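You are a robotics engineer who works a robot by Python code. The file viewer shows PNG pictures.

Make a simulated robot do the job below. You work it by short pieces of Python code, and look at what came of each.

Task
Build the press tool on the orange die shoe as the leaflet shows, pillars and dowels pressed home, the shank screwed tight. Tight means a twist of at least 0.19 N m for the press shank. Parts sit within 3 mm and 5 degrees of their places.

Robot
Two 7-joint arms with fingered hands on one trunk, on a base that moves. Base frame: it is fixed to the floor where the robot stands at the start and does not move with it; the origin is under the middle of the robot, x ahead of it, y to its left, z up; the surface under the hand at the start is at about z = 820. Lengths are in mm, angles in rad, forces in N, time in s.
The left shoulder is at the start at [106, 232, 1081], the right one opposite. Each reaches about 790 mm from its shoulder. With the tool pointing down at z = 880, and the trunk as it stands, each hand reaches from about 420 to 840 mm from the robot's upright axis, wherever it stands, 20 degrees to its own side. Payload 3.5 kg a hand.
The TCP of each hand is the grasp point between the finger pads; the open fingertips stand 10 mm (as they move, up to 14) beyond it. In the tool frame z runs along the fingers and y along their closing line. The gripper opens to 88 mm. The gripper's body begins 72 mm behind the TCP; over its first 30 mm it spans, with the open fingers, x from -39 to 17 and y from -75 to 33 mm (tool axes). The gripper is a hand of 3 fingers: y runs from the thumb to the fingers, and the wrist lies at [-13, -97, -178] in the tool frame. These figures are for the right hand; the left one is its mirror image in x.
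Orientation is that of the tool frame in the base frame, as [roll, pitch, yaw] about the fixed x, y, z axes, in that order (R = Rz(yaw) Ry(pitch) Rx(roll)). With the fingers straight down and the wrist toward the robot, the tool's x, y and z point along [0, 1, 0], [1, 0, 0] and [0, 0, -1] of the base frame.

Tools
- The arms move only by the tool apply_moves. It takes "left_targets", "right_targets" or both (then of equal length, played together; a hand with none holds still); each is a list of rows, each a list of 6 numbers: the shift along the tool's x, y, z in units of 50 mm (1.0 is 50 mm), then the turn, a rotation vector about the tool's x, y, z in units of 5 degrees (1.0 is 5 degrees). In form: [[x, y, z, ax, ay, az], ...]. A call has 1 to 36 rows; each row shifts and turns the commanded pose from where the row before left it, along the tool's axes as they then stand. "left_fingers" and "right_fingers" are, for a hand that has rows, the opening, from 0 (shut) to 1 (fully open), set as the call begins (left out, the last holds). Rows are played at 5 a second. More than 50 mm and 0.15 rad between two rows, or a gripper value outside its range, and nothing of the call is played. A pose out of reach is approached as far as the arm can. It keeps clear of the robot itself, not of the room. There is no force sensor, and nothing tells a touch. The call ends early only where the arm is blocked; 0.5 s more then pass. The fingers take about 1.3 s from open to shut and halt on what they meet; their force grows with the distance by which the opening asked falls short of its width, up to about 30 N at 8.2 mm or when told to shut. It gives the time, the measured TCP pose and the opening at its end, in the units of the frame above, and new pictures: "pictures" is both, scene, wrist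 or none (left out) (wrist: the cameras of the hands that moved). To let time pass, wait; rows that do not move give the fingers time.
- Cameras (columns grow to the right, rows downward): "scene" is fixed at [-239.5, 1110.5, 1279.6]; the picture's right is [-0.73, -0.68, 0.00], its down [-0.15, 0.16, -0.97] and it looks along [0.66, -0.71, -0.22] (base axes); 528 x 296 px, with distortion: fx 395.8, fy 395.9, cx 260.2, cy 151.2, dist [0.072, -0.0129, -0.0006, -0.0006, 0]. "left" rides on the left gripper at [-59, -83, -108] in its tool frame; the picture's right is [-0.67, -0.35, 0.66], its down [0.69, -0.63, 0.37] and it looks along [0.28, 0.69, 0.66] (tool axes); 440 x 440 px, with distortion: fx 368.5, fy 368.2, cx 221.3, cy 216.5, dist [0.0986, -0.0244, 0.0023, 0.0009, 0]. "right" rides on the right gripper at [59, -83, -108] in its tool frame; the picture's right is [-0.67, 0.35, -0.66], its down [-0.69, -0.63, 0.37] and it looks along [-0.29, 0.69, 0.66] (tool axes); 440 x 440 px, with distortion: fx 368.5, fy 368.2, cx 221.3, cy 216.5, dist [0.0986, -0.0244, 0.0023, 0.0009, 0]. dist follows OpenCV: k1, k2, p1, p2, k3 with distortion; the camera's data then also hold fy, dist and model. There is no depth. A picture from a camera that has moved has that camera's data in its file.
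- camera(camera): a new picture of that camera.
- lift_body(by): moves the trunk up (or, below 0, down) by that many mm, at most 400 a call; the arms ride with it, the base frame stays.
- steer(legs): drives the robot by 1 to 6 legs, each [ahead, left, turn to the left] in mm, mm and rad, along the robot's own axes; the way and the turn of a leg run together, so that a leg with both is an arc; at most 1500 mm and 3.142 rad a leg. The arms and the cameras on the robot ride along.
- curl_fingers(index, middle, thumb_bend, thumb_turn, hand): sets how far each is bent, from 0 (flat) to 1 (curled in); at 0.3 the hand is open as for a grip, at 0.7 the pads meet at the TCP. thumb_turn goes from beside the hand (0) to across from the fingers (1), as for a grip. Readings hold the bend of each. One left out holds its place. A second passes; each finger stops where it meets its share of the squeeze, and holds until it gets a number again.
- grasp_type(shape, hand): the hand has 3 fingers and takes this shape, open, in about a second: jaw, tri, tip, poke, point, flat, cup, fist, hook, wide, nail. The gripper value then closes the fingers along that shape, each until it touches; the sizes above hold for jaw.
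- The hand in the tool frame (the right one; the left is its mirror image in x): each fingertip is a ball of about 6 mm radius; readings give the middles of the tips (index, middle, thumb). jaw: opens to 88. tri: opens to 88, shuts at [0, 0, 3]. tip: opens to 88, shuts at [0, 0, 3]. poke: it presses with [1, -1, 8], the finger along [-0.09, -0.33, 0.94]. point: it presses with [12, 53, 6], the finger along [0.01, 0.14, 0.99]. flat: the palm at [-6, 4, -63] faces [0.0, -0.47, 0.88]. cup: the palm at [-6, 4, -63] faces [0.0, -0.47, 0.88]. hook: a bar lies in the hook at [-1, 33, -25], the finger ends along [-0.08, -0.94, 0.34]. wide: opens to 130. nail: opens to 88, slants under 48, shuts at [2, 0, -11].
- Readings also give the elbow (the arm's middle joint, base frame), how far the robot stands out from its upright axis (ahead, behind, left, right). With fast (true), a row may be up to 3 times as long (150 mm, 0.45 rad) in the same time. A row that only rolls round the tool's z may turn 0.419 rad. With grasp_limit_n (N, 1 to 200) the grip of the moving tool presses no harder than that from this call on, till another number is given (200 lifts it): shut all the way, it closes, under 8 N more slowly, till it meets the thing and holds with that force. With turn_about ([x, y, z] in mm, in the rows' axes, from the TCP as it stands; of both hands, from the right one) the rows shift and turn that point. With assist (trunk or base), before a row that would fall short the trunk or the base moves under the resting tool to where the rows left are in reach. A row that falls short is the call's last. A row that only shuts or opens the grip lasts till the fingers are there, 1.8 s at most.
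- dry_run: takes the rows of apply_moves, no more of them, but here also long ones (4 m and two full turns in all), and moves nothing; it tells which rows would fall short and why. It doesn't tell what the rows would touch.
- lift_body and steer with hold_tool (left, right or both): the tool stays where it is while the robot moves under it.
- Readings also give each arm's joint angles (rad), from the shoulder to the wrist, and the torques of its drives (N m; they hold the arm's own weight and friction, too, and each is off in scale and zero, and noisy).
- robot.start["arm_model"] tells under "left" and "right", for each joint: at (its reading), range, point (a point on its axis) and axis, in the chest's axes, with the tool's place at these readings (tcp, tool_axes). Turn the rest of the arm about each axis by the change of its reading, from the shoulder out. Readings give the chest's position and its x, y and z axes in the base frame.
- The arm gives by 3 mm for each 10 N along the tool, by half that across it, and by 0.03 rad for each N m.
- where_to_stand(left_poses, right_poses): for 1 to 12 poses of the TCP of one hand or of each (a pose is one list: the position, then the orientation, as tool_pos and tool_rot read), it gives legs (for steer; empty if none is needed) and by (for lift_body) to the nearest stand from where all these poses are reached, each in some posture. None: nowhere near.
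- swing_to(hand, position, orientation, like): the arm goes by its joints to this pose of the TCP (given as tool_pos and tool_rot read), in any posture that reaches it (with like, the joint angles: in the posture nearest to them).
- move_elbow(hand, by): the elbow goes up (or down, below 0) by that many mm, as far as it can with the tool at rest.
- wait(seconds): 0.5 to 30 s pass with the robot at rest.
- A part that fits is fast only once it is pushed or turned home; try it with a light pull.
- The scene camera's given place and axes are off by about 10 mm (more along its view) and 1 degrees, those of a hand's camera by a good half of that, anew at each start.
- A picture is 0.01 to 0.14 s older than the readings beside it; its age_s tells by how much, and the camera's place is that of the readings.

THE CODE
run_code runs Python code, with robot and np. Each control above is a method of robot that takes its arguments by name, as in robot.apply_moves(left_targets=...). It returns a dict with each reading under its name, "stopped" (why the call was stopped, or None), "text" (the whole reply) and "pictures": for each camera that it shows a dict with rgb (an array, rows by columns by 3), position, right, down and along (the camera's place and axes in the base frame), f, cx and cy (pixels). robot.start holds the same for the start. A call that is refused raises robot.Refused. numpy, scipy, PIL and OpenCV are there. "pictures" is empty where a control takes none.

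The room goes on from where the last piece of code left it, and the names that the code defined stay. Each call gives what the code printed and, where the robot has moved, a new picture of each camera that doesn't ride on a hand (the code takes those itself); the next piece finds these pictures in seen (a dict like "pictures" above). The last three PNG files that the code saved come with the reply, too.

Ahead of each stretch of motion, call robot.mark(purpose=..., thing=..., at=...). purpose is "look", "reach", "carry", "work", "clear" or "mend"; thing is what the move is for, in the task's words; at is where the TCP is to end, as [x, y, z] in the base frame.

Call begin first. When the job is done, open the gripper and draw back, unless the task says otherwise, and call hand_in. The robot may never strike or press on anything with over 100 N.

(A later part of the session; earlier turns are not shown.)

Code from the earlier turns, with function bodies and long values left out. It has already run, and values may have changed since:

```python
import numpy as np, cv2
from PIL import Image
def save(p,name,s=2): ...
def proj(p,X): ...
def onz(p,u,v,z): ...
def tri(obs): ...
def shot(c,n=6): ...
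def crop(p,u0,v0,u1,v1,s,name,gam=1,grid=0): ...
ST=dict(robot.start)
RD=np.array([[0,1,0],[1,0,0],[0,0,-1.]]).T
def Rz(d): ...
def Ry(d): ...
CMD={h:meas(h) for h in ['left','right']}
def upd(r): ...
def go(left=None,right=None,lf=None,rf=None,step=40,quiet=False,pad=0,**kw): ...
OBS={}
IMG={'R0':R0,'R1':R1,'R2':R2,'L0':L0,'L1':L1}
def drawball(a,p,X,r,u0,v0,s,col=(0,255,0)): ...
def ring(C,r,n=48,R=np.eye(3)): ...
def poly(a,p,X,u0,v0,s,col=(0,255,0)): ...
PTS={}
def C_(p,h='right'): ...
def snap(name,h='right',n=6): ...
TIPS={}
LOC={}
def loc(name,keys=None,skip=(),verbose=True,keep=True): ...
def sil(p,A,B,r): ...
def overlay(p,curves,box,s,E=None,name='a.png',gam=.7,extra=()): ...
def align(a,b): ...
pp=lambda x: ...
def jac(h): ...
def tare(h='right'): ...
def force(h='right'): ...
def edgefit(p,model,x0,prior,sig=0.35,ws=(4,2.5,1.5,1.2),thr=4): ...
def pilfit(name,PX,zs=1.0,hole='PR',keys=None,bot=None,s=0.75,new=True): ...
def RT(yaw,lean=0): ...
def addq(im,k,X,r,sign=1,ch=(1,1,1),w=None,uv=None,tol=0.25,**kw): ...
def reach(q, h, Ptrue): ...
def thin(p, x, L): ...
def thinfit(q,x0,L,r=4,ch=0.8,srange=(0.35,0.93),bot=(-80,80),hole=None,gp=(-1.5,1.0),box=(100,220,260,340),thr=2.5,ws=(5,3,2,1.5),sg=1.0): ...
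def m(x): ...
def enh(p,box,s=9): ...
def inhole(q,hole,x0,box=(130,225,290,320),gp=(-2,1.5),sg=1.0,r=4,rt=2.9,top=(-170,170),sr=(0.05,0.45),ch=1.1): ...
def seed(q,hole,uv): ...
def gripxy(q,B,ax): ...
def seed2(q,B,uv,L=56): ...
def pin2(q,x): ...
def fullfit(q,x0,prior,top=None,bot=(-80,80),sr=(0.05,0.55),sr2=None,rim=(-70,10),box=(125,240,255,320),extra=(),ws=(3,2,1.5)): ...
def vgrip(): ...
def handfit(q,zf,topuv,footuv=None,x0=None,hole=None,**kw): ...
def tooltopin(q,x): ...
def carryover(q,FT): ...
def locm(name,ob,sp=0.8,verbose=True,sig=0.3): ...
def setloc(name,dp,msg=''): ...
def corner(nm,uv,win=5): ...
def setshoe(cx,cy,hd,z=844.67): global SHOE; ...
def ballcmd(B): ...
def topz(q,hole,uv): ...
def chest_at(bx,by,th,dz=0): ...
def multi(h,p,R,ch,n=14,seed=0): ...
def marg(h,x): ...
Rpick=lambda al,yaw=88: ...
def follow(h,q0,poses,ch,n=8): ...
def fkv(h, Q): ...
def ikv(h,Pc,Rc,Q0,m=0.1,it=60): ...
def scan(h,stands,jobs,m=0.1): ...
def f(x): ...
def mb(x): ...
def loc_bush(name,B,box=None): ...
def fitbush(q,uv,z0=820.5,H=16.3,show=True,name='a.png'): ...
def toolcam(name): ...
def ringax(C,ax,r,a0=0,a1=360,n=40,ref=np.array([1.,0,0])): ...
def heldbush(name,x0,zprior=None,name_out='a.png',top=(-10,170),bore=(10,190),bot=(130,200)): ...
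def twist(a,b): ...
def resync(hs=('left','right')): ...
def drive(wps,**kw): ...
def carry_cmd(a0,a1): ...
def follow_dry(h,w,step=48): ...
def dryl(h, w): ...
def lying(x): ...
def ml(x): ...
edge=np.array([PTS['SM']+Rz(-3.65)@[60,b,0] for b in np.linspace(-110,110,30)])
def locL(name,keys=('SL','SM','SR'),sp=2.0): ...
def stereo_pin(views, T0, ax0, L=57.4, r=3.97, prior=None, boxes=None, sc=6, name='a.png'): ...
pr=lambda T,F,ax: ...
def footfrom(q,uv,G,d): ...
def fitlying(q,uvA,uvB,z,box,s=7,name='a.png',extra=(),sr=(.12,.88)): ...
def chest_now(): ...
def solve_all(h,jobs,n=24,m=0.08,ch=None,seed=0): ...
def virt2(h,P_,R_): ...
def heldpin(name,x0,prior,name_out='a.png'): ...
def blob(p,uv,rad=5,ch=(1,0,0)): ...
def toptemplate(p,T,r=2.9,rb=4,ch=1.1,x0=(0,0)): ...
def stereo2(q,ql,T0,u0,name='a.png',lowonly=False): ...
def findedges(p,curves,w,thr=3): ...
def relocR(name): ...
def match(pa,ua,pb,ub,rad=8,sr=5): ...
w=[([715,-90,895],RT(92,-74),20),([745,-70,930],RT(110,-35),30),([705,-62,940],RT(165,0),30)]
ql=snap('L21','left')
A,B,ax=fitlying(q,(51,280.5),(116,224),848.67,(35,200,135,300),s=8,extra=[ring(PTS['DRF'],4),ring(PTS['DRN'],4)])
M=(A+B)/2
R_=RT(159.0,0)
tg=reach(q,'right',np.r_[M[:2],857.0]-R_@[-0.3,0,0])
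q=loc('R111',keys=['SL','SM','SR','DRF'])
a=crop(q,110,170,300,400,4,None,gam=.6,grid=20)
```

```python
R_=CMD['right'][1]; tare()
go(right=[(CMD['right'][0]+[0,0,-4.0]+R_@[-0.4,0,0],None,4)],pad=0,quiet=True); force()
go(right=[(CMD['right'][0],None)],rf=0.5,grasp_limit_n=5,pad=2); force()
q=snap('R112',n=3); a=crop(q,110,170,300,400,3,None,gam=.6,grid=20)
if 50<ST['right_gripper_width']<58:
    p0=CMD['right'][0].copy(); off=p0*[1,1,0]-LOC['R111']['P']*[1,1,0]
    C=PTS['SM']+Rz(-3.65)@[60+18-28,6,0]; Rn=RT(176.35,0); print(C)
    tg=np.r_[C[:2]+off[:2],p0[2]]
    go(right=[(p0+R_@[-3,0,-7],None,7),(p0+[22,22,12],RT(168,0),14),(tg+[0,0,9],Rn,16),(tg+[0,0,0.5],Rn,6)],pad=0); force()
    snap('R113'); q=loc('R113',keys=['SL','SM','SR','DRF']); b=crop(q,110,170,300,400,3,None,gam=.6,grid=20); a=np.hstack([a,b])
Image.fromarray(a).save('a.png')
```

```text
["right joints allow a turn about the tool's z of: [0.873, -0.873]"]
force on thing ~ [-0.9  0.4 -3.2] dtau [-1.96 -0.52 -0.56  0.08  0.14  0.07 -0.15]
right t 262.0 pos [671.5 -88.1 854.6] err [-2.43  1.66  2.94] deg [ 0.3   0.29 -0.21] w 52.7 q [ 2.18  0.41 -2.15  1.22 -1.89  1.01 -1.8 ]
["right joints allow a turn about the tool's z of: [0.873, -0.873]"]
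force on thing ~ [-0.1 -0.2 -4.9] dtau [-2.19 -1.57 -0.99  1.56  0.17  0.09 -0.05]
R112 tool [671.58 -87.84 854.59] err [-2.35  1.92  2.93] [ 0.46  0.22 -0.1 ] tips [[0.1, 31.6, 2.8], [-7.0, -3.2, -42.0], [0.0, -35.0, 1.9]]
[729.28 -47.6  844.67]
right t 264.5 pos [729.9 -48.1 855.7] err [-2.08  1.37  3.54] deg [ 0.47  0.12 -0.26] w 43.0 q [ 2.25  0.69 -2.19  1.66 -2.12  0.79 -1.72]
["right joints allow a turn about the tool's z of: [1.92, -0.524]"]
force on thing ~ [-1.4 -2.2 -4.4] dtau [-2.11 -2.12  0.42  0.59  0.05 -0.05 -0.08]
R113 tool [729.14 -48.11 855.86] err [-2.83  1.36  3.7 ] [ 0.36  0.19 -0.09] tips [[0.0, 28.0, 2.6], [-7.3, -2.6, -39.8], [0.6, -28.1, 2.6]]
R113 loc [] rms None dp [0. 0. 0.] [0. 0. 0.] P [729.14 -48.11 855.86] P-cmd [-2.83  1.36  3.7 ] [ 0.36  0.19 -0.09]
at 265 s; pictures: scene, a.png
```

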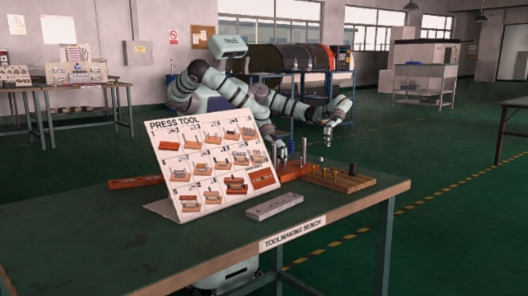

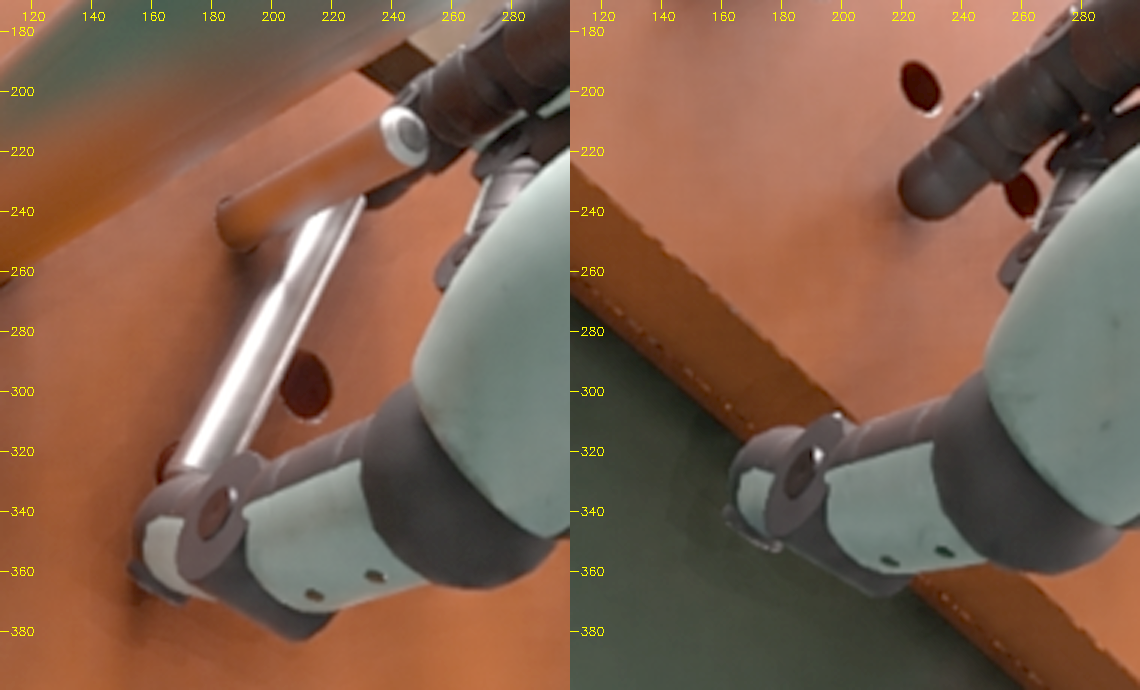

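```python
save(q,'a.png',2); ql=snap('L22','left'); crop(ql,200,20,340,160,7,'b.png',gam=.7,grid=10)
```

```text
L22 tool [ 677.92 -312.76  900.75] err [-2.08 -2.76  0.75] [-0.04  0.09  0.22] tips [[-5.1, 10.8, 4.1], [9.2, 10.4, 4.0], [-0.6, -13.8, 2.8]]
at 265 s; pictures: a.png, b.png
```

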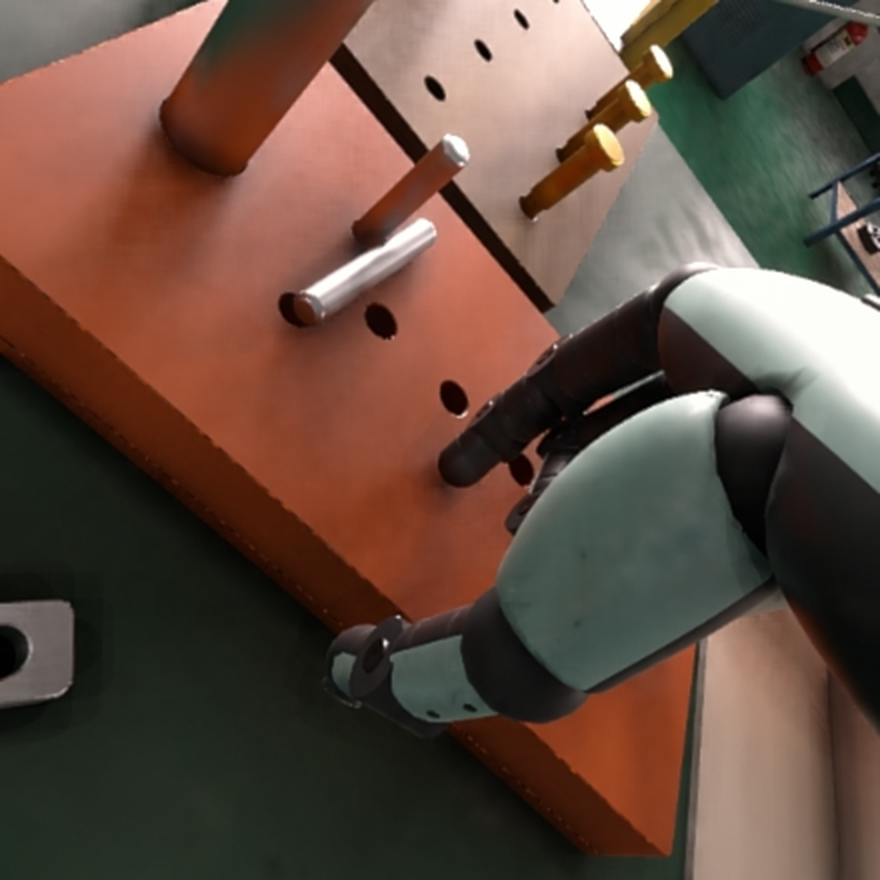

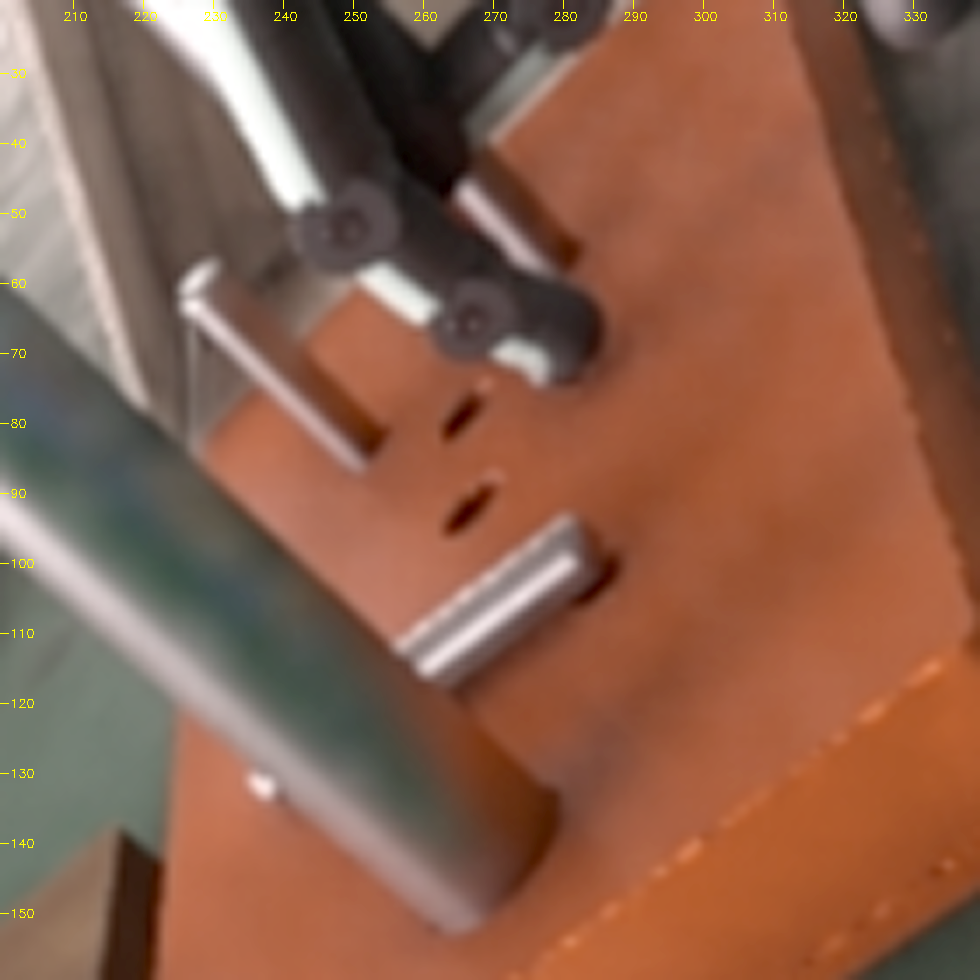

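```python
q=loc('R113',keys=['SM','SR']) 
if not OBS.get('R113'): q=locm('R113',[('SR',blob(q,(190.5,160.5),9)),('SM',blob(q,(227,199),9))],sp=1.0,sig=0.2)
A,B,ax=fitlying(q,(153,154),(212,115.5),848.67,(130,90,230,190),s=8,extra=[ring(PTS['DRF'],4),ring(PTS['DRN'],4)])
ql=locm('L22',[('SM',blob(ql,(266.5,92.5))),('SL',blob(ql,(265.8,79)))],sp=1.2,sig=0.2)
print(onz(ql,282.5,97,848.67),onz(q,153,154,848.67),onz(q,212.5,115.5,848.67))
print('DRN offset',np.cross(ax,PTS['DRN']-A)[2],(PTS['DRN']-A)@ax)
```

```text
R113 loc [] rms None dp [0. 0. 0.] [0. 0. 0.] P [729.14 -48.11 855.86] P-cmd [-2.83  1.36  3.7 ] [ 0.36  0.19 -0.09]
R113 rms 0.05 dp [ 0.95  1.23 -1.07] [ 0.01 -0.03 -0.03] P [730.2  -46.82 854.75] P-cmd [-1.78  2.65  2.58]
[697.08 -95.09 848.67] [641.49 -81.71 848.67] 57.2 166.5 [0.09 0.07 0.12 0.09] 0.24
L22 rms 0.14 dp [ 0.85  0.24 -0.4 ] [-0.03 -0.01 -0.03] P [ 678.83 -312.51  900.29] P-cmd [-1.17 -2.51  0.29]
[696.61 -94.23 848.67] [696.16 -94.98 848.67] [641.38 -81.86 848.67]
DRN offset 8.377279113374945 39.03407277105495
at 265 s; pictures: a.png
```

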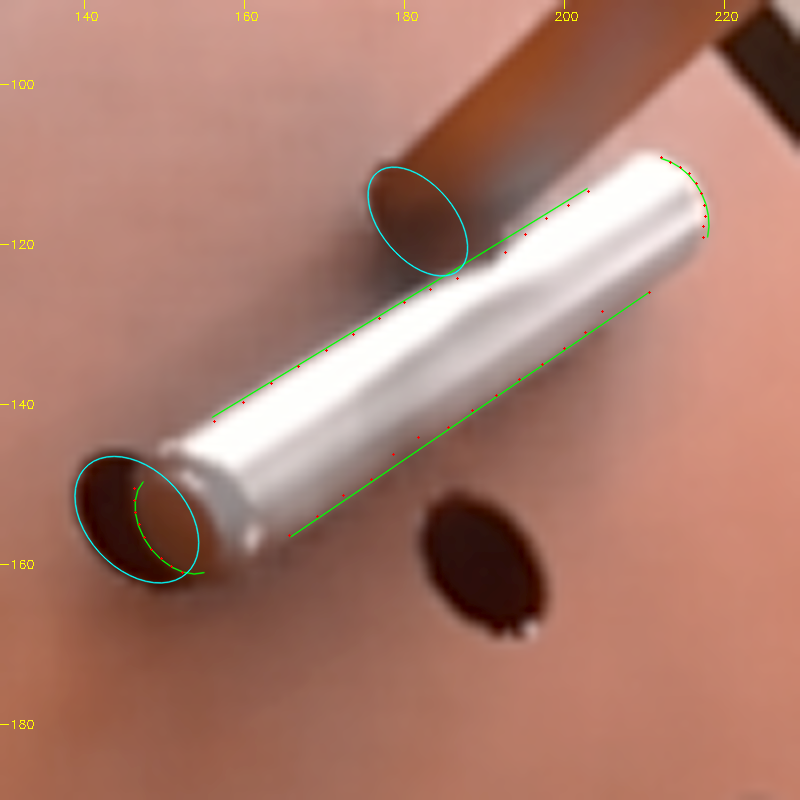

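```python
A=np.array([696.6,-95.0,848.67]); B=np.array([641.6,-81.8,848.67]); M=(A+B)/2; R_=Rz(166.5)@Ry(1.5)@RD; print(R_@[0,33,0])
tg=reach(q,'right',np.r_[M[:2],858.0]-R_@[0,0,4]*[1,1,0]); print(tg)
p0=CMD['right'][0].copy()
go(right=[(p0+[-5,-3,22],None,16),(tg+[8,14,32],R_,25),(tg+[0,1,16],R_,16),(tg,R_,10)],rf=0.8,grasp_limit_n=200,pad=1)
snap('R114'); q=locm('R114',[('SR',blob(C_(IMG['R114']),proj(C_(IMG['R114']),PTS['SR'])[0],12))],sp=0.7,sig=0.6)
def showAB(name,q):
    print('A,B in tool',q['R'].T@(A-q['P']),q['R'].T@(B-q['P']))
    a=crop(q,110,170,300,400,4,None,gam=.8,grid=20)
    for t in TIPS[name][[0,2]]: drawball(a,q,q['P']+q['R']@t,6,110,170,4)
    for o in sil(q,A,B,4): poly(a,q,np.array([A+o,B+o]),110,170,4,(0,255,255))
    for k in ('DRN','DRF','SR'): poly(a,q,ring(PTS[k],4.8 if k=='SR' else 4),110,170,4,(0,255,255))
    Image.fromarray(a).save('a.png')
showAB('R114',q)
```

```text
[-32.08   7.7   -0.86]
[670.78 -91.02 855.42]
right t 267.3 pos [668.7 -90.5 856.4] err [-2.08  0.52  0.98] deg [ 0.27 -0.09  0.08] w 71.4 q [ 2.17  0.44 -2.12  1.22 -1.83  0.93 -1.96]
["right joints allow a turn about the tool's z of: [0.873, -0.698]"]
R114 tool [669.87 -90.7  856.83] err [-0.91  0.33  1.41] [ 0.23 -0.12  0.02] tips [[0.0, 40.3, 3.5], [-7.3, -2.6, -39.8], [0.0, -42.4, 3.6]]
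R114 rms 0.38 dp [-0.25  1.3   1.01] [ 0.07  0.03 -0.02] P [669.59 -89.24 857.96] P-cmd [-1.19  1.78  2.54]
A,B in tool [ -0.65 -27.35  10.02] [-0.65 29.19  8.52]
at 267 s; pictures: scene, a.png
```

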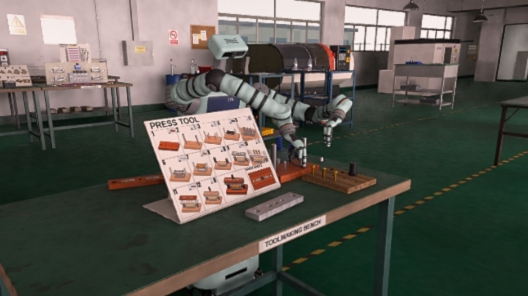

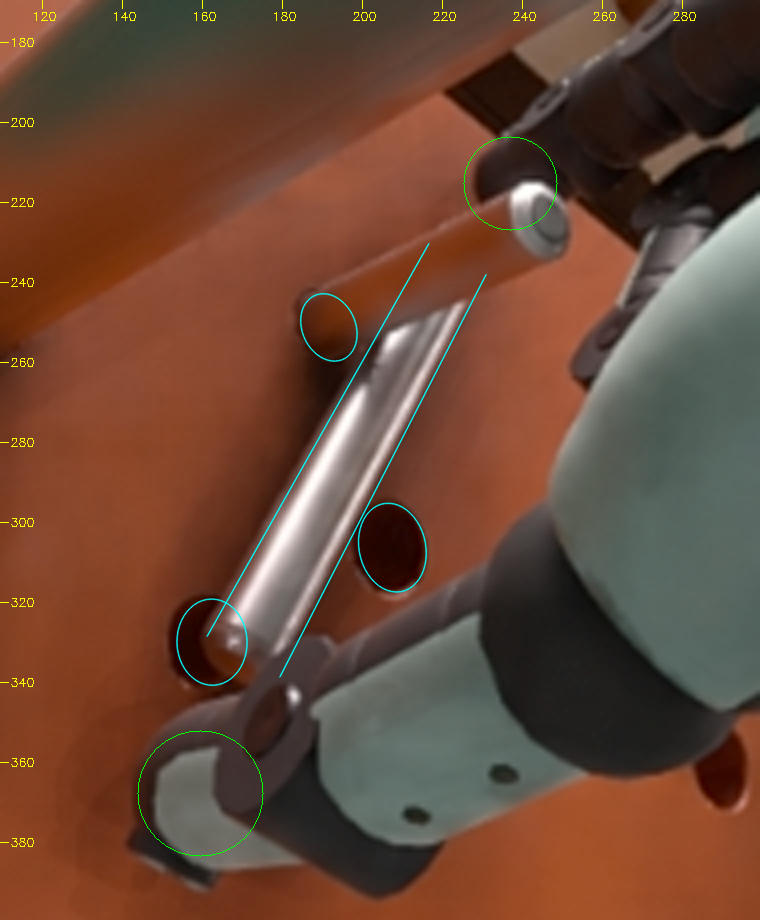

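```python
tare()
go(right=[(CMD['right'][0]+[0,0,-3.3],None,4)],pad=0,quiet=True); force()
go(right=[(CMD['right'][0],None)],rf=0.55,grasp_limit_n=4,pad=1); force()
p0=CMD['right'][0].copy(); Rn=Rz(170)@Ry(1.5)@RD
go(right=[(p0+[8,3,0],None,6),(p0+[27,12,0],Rn,8)],pad=0); force()
q=snap('R115'); crop(q,110,140,300,400,3,'a.png',gam=.8,grid=20)
```

```text
["right joints allow a turn about the tool's z of: [0.873, -0.698]"]
force on thing ~ [-0.1  0.3 -2.2] dtau [-1.23  0.13 -0.56  0.92  0.03  0.03  0.02]
right t 269.4 pos [668.8 -90.3 855.6] err [-1.98  0.72  3.48] deg [ 0.42  0.05 -0.09] w 54.4 q [ 2.16  0.44 -2.13  1.21 -1.83  0.93 -1.95]
["right joints allow a turn about the tool's z of: [0.873, -0.698]"]
force on thing ~ [ 0.3 -0.5 -4.5] dtau [-2.9  -1.36 -0.33  1.1   0.29  0.14 -0.14]
right t 270.7 pos [695.9 -78.6 853.9] err [-1.88  0.42  1.78] deg [ 0.28  0.57 -0.09] w 53.8 q [ 2.21  0.53 -2.15  1.41 -1.93  0.87 -1.83]
["right joints allow a turn about the tool's z of: [1.222, -0.698]"]
force on thing ~ [ 0.6 -0.3 -5.2] dtau [-3.72 -1.21 -0.4   1.35  0.28  0.25 -0.1 ]
R115 tool [697.23 -78.95 855.51] err [-0.55  0.07  3.39] [ 0.38  0.56 -0.11] tips [[0.1, 34.3, 3.0], [-7.7, -3.5, -46.1], [0.8, -32.3, 3.0]]
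at 271 s; pictures: scene, a.png
```

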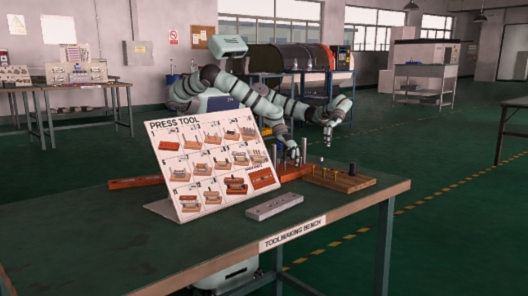

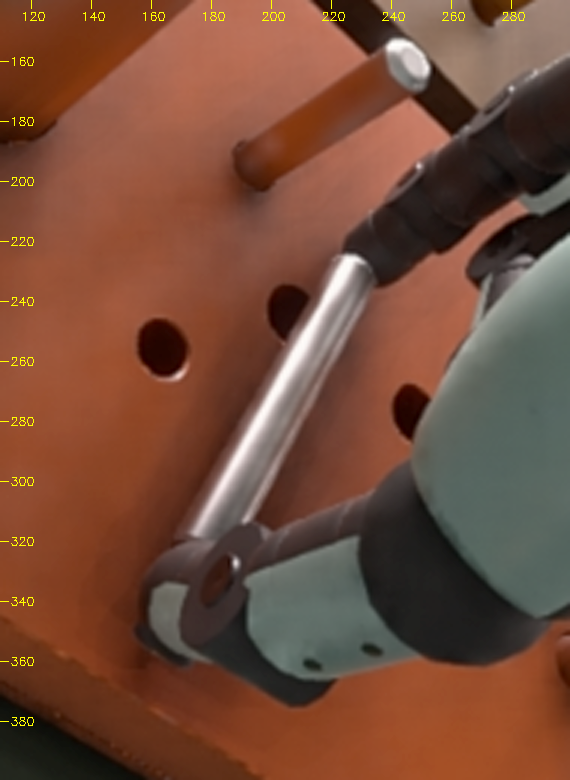

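```python
q=locm('R115',[('DRF',blob(q,(163.7,255.7),12))],sp=0.7,sig=0.4)
Mc=q['P']+q['R']@[0,1.0,5]; C=PTS['SM']+Rz(-3.65)@[60+17-28,-4,0]; print(Mc,C)
Rn=Rz(176.35)@Ry(1.5)@RD; p0=CMD['right'][0].copy(); tg=p0+np.r_[(C-Mc)[:2],0.4]
go(right=[(tg,Rn,8)],pad=1); force()
q=snap('R116'); crop(q,110,140,300,400,3,'a.png',gam=.8,grid=20)
```

```text
R115 rms 0.12 dp [-0.75  0.66  0.75] [ 0.03  0.04 -0.  ] P [696.4  -78.22 856.36] P-cmd [-1.37  0.81  4.24]
[695.49 -78.03 851.34] [727.65 -57.51 844.67]
right t 272.6 pos [729.3 -57.  855.4] err [-0.63  1.51  2.88] deg [ 0.36  0.3  -0.43] w 41.5 q [ 2.26  0.65 -2.19  1.62 -2.04  0.79 -1.76]
["right joints allow a turn about the tool's z of: [1.745, -0.524]"]
force on thing ~ [-1.3 -2.2 -7.3] dtau [-3.94 -2.39 -0.04  1.36  0.14  0.   -0.07]
R116 tool [728.76 -57.79 855.16] err [-1.17  0.71  2.64] [ 0.44  0.23 -0.49] tips [[0.3, 26.1, 2.7], [-7.7, -3.5, -46.1], [0.3, -26.7, 2.6]]
at 273 s; pictures: scene, a.png
```

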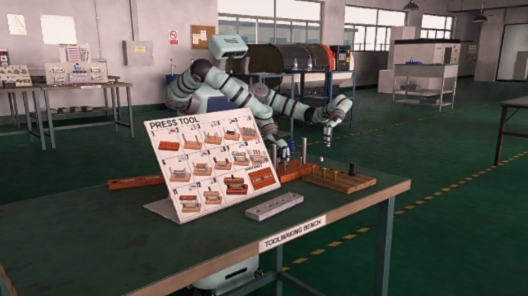

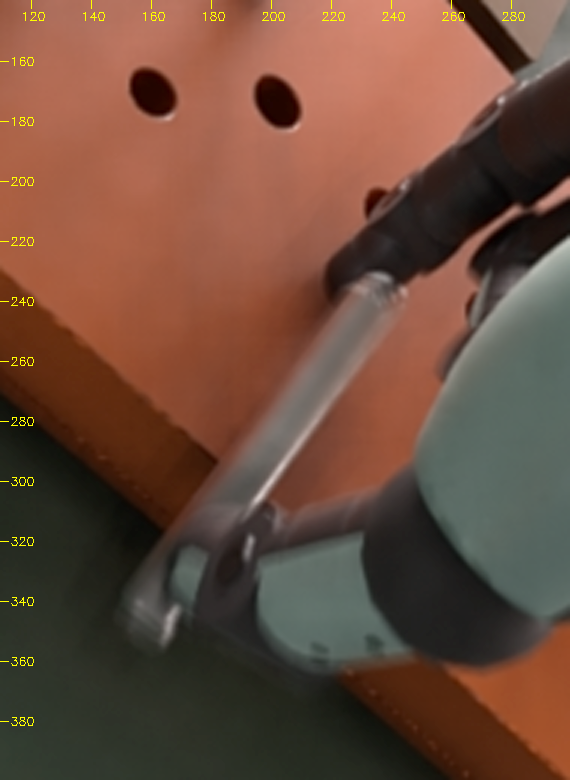

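```python
q=snap('R117'); save(q,'a.png',2); ql=snap('L23','left'); crop(ql,220,0,400,160,6,'b.png',gam=.7,grid=10)
```

```text
R117 tool [728.79 -57.88 855.15] err [-1.14  0.63  2.63] [ 0.45  0.22 -0.49] tips [[0.3, 26.1, 2.7], [-7.7, -3.5, -46.1], [0.3, -26.7, 2.6]]
L23 tool [ 678.14 -312.87  900.72] err [-1.86 -2.87  0.72] [-0.05  0.08  0.21] tips [[-5.1, 10.8, 4.1], [9.2, 10.4, 4.0], [-0.6, -13.8, 2.8]]
at 273 s; pictures: a.png, b.png
```

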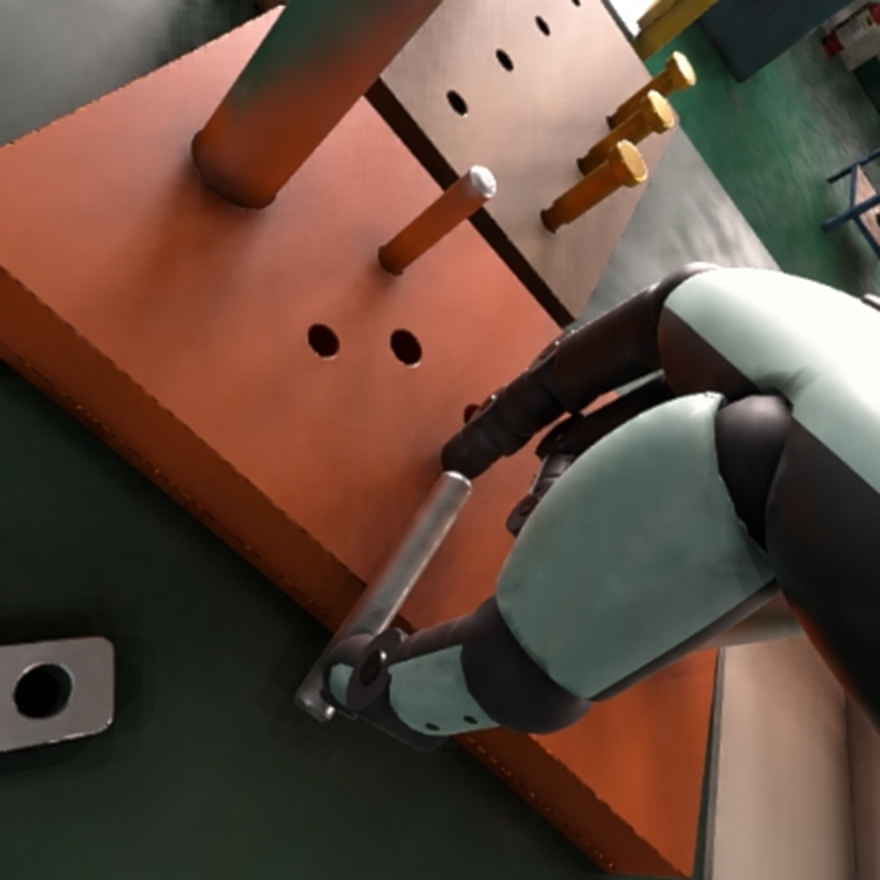

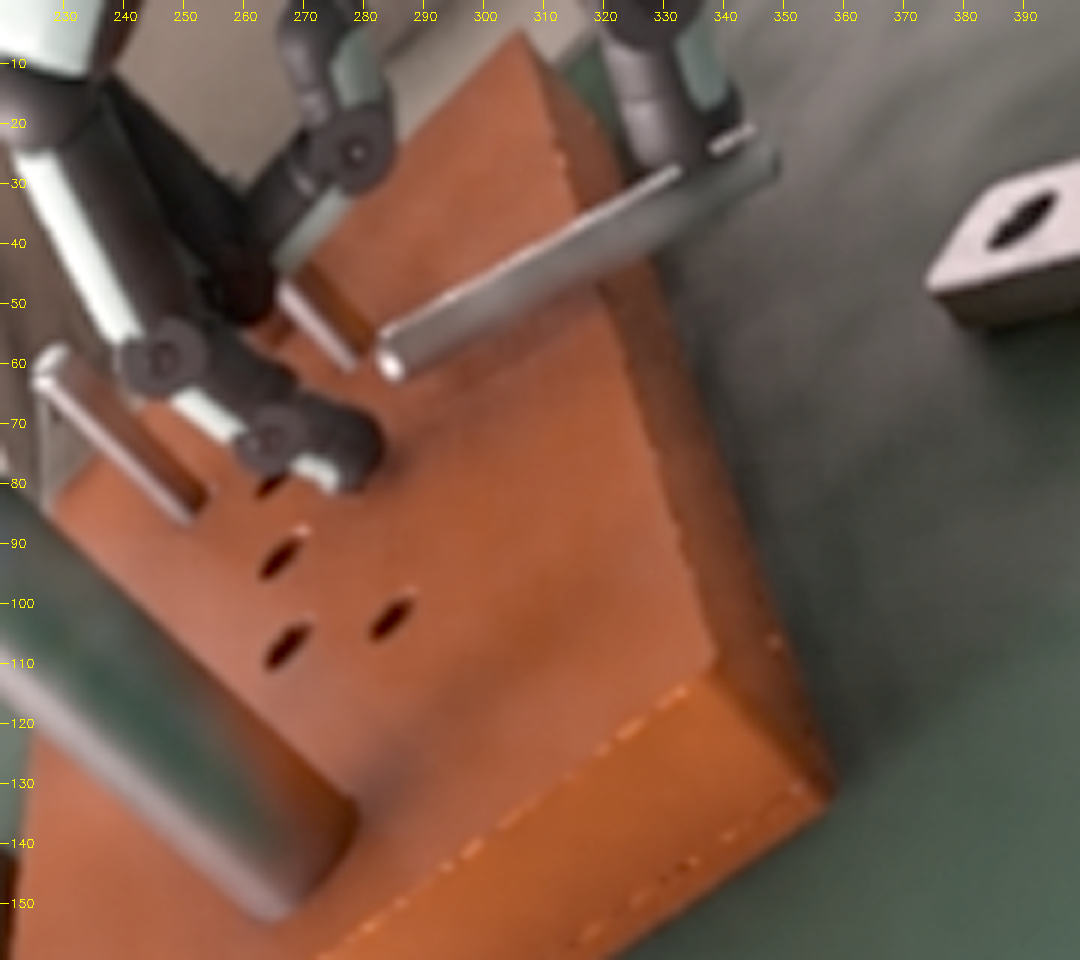

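```python
q=locm('R117',[('DRF',blob(q,(161.5,170.3),12)),('SR',blob(q,(203,173.7),12))],sp=0.9,sig=0.25)
ql=locm('L23',[('SM',blob(ql,(266.3,92.5))),('SR',blob(ql,(267.5,107))),('DRF',blob(ql,(284.7,102.5)))],sp=1.2,sig=0.2)
Bi,e1=tri([(q,229,240),(ql,284.8,58)]); Ao,e2=tri([(q,155.5,354.5),(ql,347.3,25.3)]); print(Bi,e1,Ao,e2,np.linalg.norm(Ao-Bi))
sx=lambda P:(Rz(3.65)@(P-PTS['SM']))[0]-60
print('beyond edge: inner',sx(Bi),'outer',sx(Ao),'mid',sx((Ao+Bi)/2), 'thumb',q['P']+q['R']@TIPS['R117'][2],'index',q['P']+q['R']@TIPS['R117'][0])
overlay(q,[np.array([Bi+o,Ao+o]) for o in sil(q,Bi,Ao,4)]+[edge],(130,210,270,380),6)
```

```text
R117 rms 0.04 dp [0.14 1.43 0.2 ] [ 0.03  0.   -0.02] P [728.95 -56.35 855.39] P-cmd [-0.97  2.16  2.87]
L23 rms 0.13 dp [ 0.66  0.4  -0.1 ] [-0.02 -0.01 -0.05] P [ 678.9  -312.41  900.57] P-cmd [-1.1  -2.41  0.57]
[712.75 -57.3  859.43] [array([-0.4,  0.3]), array([-0.3, -0. ])] [764.45 -57.57 841.66] [array([-0.3,  0.3]), array([-0.2,  0.1])] 54.67242763923726
beyond edge: inner -25.883875977102406 outer 25.7311305415287 mid -0.07637271778679633 thumb [755.61 -58.57 853.37] index [702.97 -54.73 852.12]
at 273 s; pictures: a.png
```

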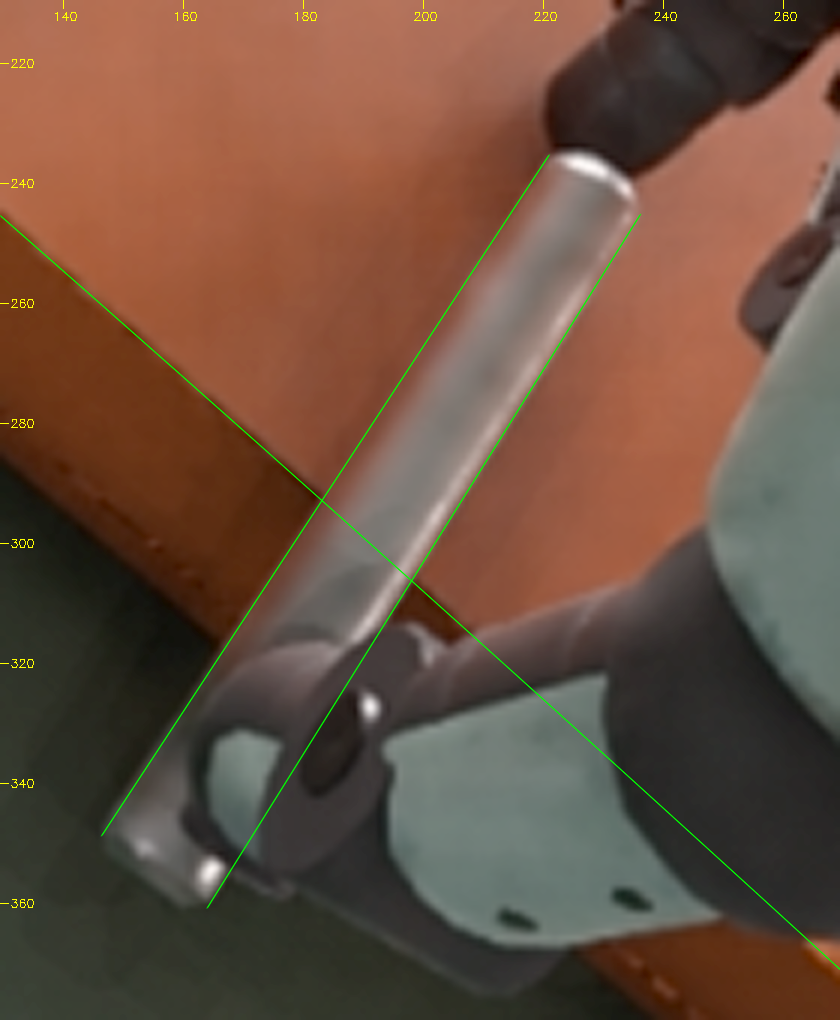

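```python
p0=CMD['right'][0].copy()
go(right=[(p0+[-2.5,0,8],None,1.6),(p0+[-2.5,0,20],None,6)],pad=1)
q=snap('R118'); ql=snap('L24','left'); crop(ql,220,0,400,160,6,'b.png',gam=.7,grid=10); save(q,'a.png',2)
```

```text
right t 274.9 pos [726.8 -57.5 874.1] err [-0.63  1.01  1.58] deg [ 0.41  0.18 -0.03] w 47.9 q [ 2.29  0.67 -2.18  1.61 -1.97  0.8  -1.84]
["right joints allow a turn about the tool's z of: [1.745, -0.524]"]
R118 tool [727.29 -58.71 874.22] err [-0.14 -0.21  1.7 ] [ 0.57  0.02 -0.07] tips [[0.2, 30.1, 3.4], [-7.2, -3.5, -40.4], [0.5, -30.4, 2.5]]
L24 tool [ 677.92 -312.87  900.64] err [-2.08 -2.87  0.64] [-0.04  0.09  0.22] tips [[-5.1, 10.8, 4.1], [9.2, 10.4, 4.0], [-0.6, -13.8, 2.8]]
at 275 s; pictures: scene, b.png, a.png
```

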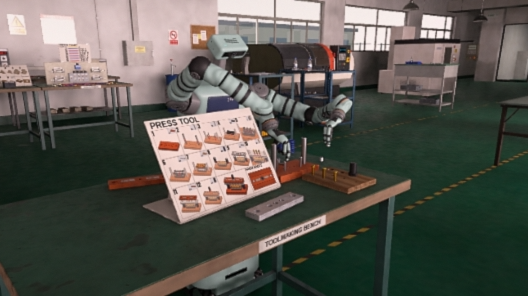

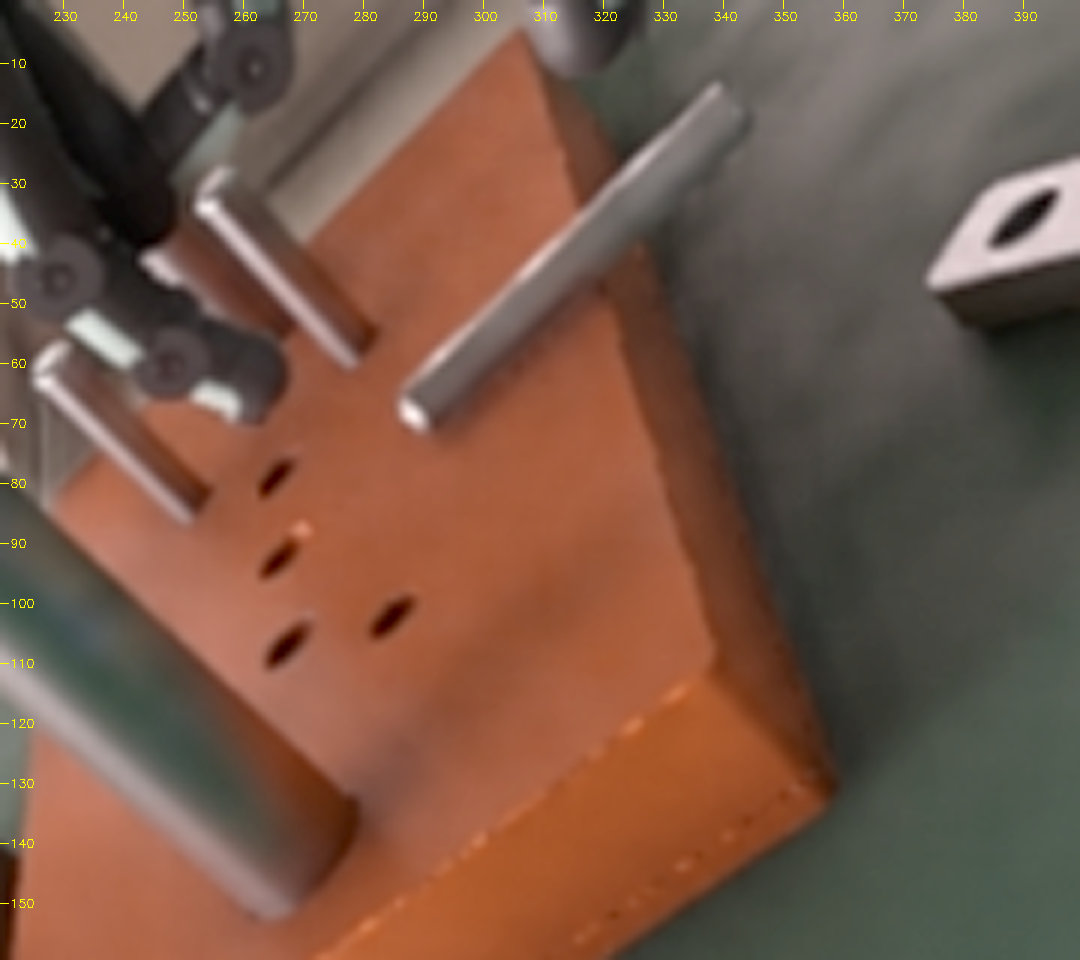

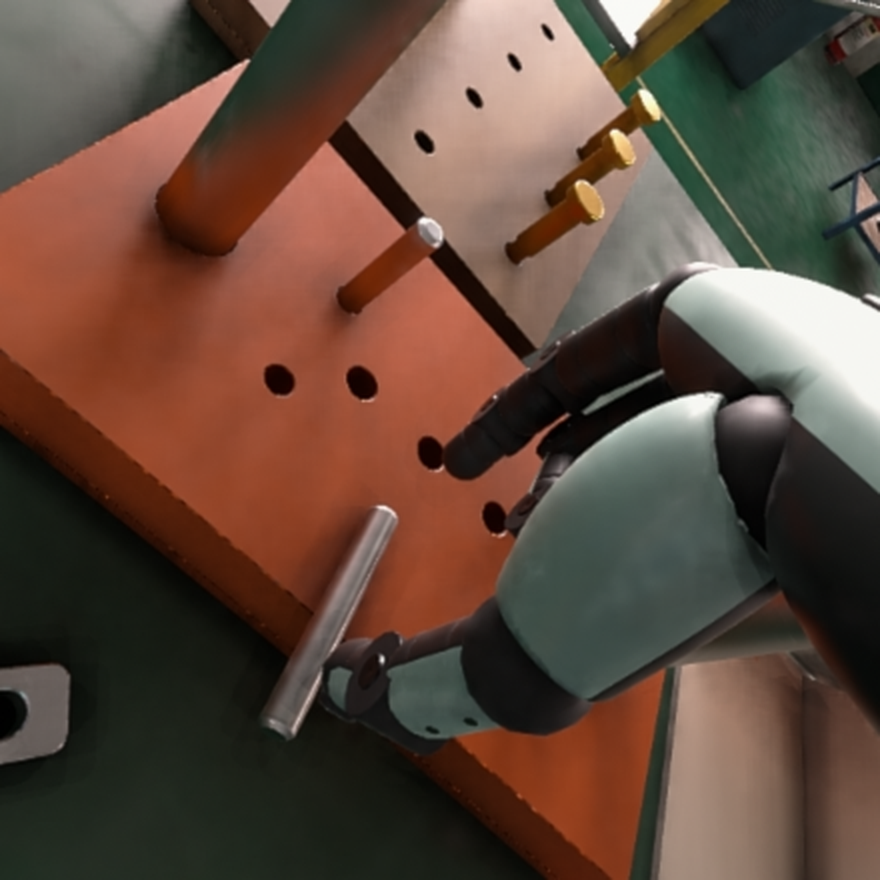

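```python
q=locm('R118',[('DRF',blob(q,(139.5,190),11)),('SR',blob(q,(181,192),11))],sp=0.9,sig=0.25)
A,B,ax=fitlying(q,(138,363),(192,257),848.67,(110,235,230,385),s=5,extra=[edge])
print('overhang',sx(A),sx(B)); yd=np.degrees(np.arctan2(ax[1],ax[0]))%360; print(yd)
RV=RT(yd-90,-75); GV=A+ax*12; Pv=GV-RV@[-2.3,1.2,3]; print(Pv)
w=[([760,-57,900],RT(160,0),25),([795,-62,905],RT(110,-15),25),([800,-62,885],RT(yd-90,-55),25),(Pv+[36,-2,16],RV,20)]
print(follow_dry('right',w+[(Pv,RV)]))
```

```text
R118 rms 0.07 dp [-0.52  1.85  0.55] [ 0.04  0.02 -0.03] P [726.76 -56.73 874.84] P-cmd [-0.67  1.78  2.32]
[763.98 -56.99 848.67] [707.74 -56.49 848.67] 56.2 179.5 [0.06 0.08 0.08 0.1 ] 0.23
overhang 25.228743767040882 -30.928438067920062
179.49542577087462
[754.27 -58.1  851.67]
(21, 'every row is in reach\nright fingertips at the last pose, as now bent (base frame): [[750.0, -27.0, 853.0], [793.0, -60.0, 857.0], [750.0, -88.0, 853.0]]')
at 275 s; pictures: scene, a.png
```

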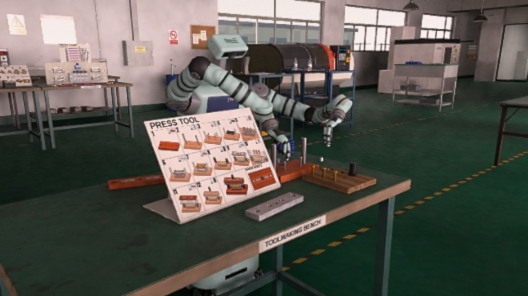

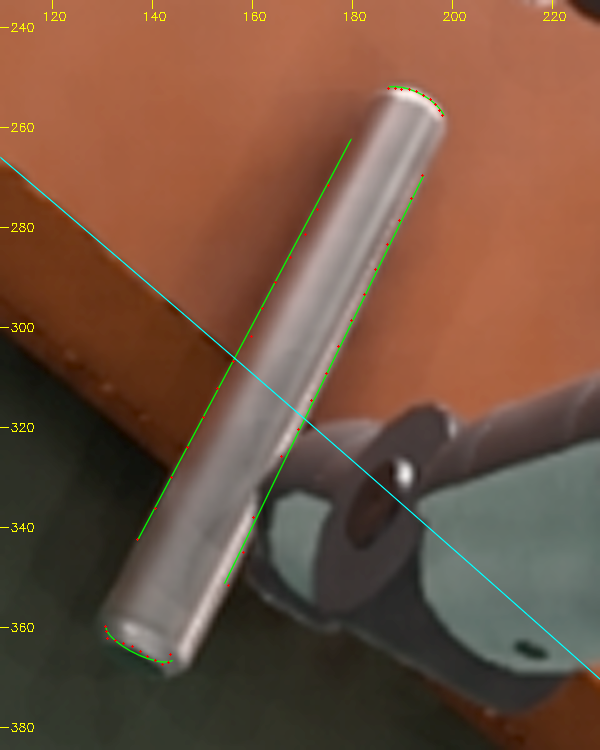

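```python
robot.mark(purpose='reach',thing='dowel (far right)',at=Pv.tolist())
go(right=w,pad=0,grasp_limit_n=200)
upd(robot.grasp_type(shape='jaw',hand='right'))
snap('R119'); q=loc('R119',keys=['SL','SM','SR','DRF']); save(q,'a.png',2)
ql=snap('L25','left'); save(ql,'b.png',2); s=shot('scene',3); crop(s,230,90,360,190,7,'c.png',gam=.7)
```

```text
right t 279.8 pos [789.9 -60.2 871.2] err [-0.37 -0.1   3.53] deg [ 0.17  0.06 -0.05] w 47.9 q [ 2.24  0.14 -2.33  1.85 -2.8   2.06  0.43]
["right joints allow a turn about the tool's z of: [4.538, 0.0]"]
R119 tool [789.21 -59.08 869.28] err [-1.07  1.02  1.61] [ 0.34 -0.06 -0.09] tips [[4.8, 48.2, 2.9], [-9.4, 46.9, 4.3], [-0.5, -49.1, 2.2]]
R119 loc ['SL', 'SM', 'SR', 'DRF'] rms 0.06 dp [-1.04  0.33  0.56] [-0.01  0.08 -0.  ] P [788.05 -58.77 869.96] P-cmd [-2.22  1.34  2.29] [ 0.33  0.02 -0.09]
L25 tool [ 677.83 -312.86  900.53] err [-2.17 -2.86  0.53] [-0.04  0.08  0.22] tips [[-5.1, 10.8, 4.1], [9.2, 10.4, 4.0], [-0.6, -13.8, 2.8]]
at 281 s; pictures: scene, a.png, b.png, c.png
```

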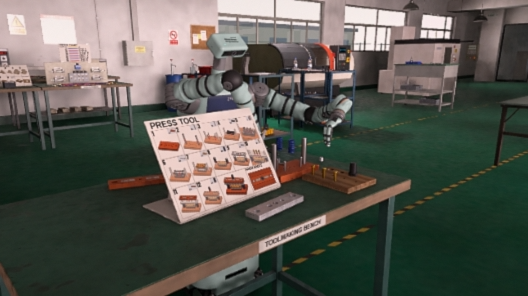

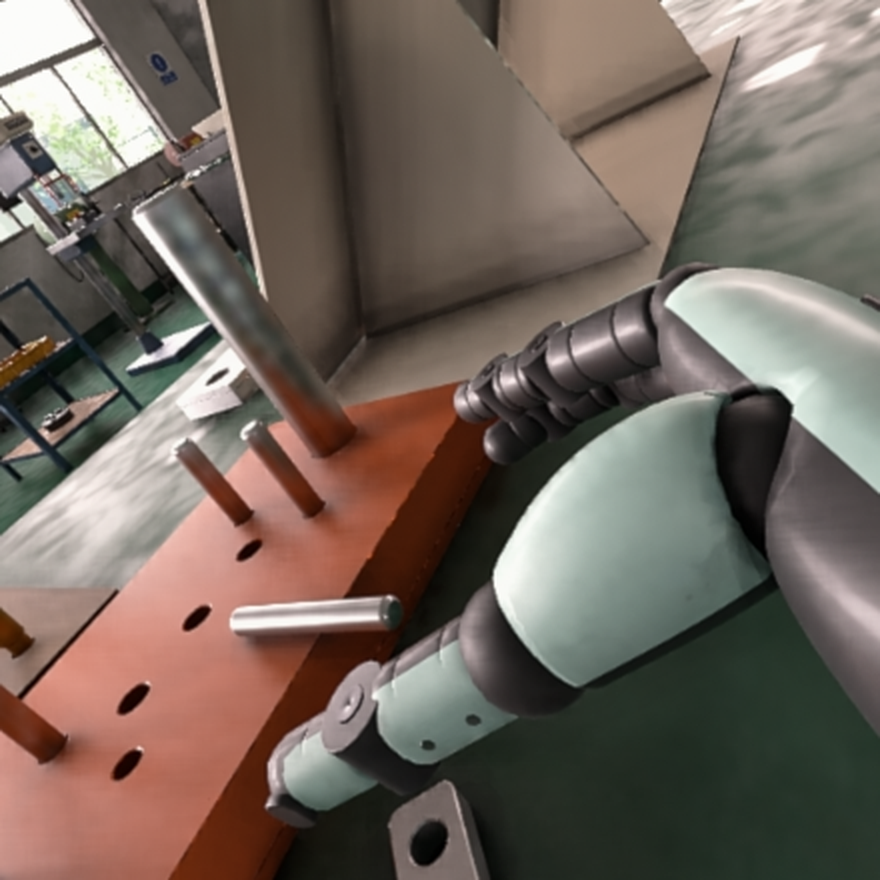

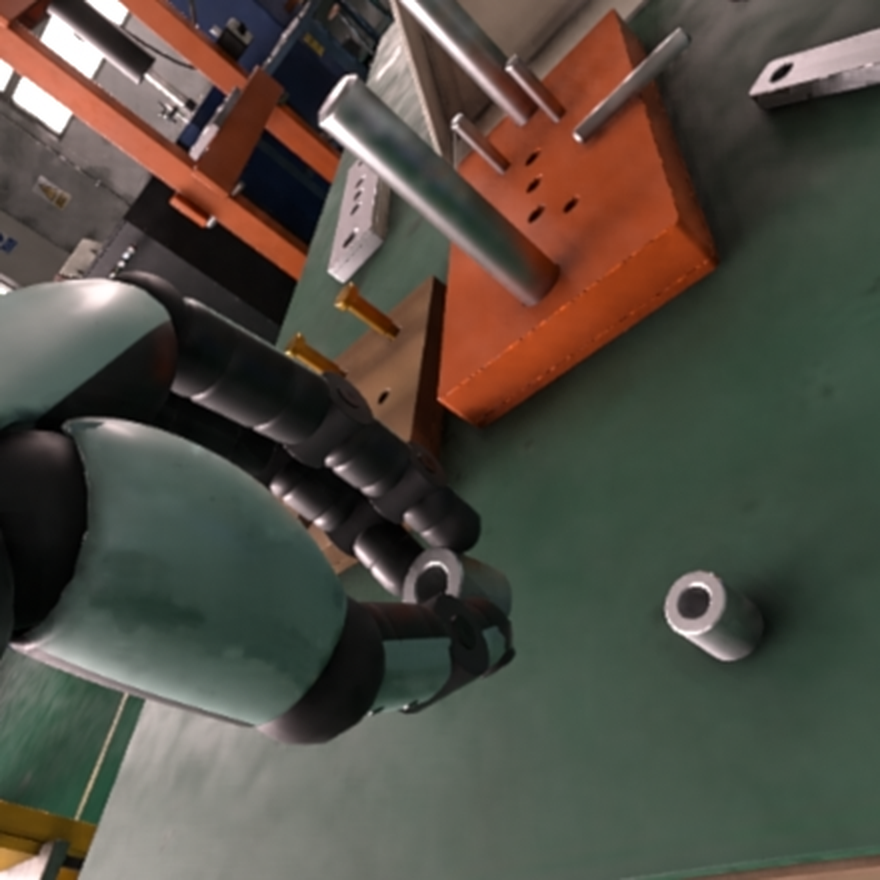

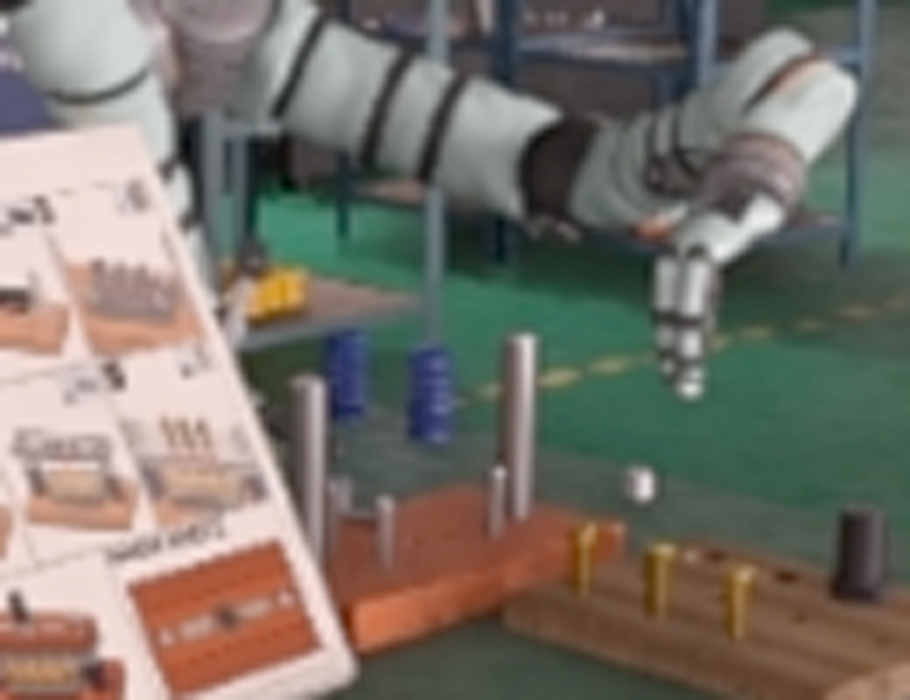

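```python
A,B,ax=fitlying(q,(197,306),(119,311),848.67,(100,260,220,350),s=7,extra=[edge]); yd=np.degrees(np.arctan2(ax[1],ax[0]))%360
RV=RT(yd-90,-78); GV=A+ax*12; Pv=GV-RV@[-2.2,1.0,3.3]; tg=reach(q,'right',Pv); print(Pv,tg)
w=[(tg+[26,0,2],RV,4),(tg+[10,0,0],RV,8),(tg,RV,5)]; print(follow_dry('right',w))
go(right=w,rf=0.24,pad=1)
snap('R120'); q=loc('R120',keys=['SL','SM','SR','DRF'])
print('grip in tool',q['R'].T@(GV-q['P']))
a=crop(q,110,200,270,340,6,None,gam=.7,grid=10)
for t in TIPS['R120']: drawball(a,q,q['P']+q['R']@t,6,110,200,6)
for o in sil(q,A,B,4): poly(a,q,np.array([A+o,B+o]),110,200,6,(0,255,255))
Image.fromarray(a).save('b.png')
```

```text
[765.34 -57.29 848.67] [707.74 -56.49 848.67] 57.6 179.2 [0.09 0.08 0.12 0.1 ] 0.16
[756.1  -58.16 851.51] [758.32 -59.5  849.22]
(10, 'every row is in reach\nright fingertips at the last pose, as now bent (base frame): [[753.0, -10.0, 855.0], [755.0, -11.0, 841.0], [754.0, -107.0, 850.0]]')
right t 283.2 pos [759.7 -57.9 852.5] err [1.38 1.6  3.28] deg [ 0.24  0.21 -0.33] w 21.4 q [ 2.15  0.12 -2.36  1.68 -2.85  2.04  0.4 ]
["right joints allow a turn about the tool's z of: [4.712, 0.0]"]
R120 tool [758.52 -58.84 852.95] err [0.2  0.66 3.73] [ 0.15  0.16 -0.22] tips [[5.5, 16.1, 3.7], [-9.1, 15.8, 2.5], [0.3, -16.7, 1.5]]
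R120 loc ['SL', 'SM', 'SR', 'DRF'] rms 0.03 dp [-0.27  1.15 -0.65] [-0.   -0.04 -0.  ] P [758.31 -57.69 852.21] P-cmd [-0.01  1.8   2.99] [ 0.15  0.12 -0.22]
grip in tool [-2.44  0.47  5.6 ]
at 283 s; pictures: scene, a.png, b.png
```

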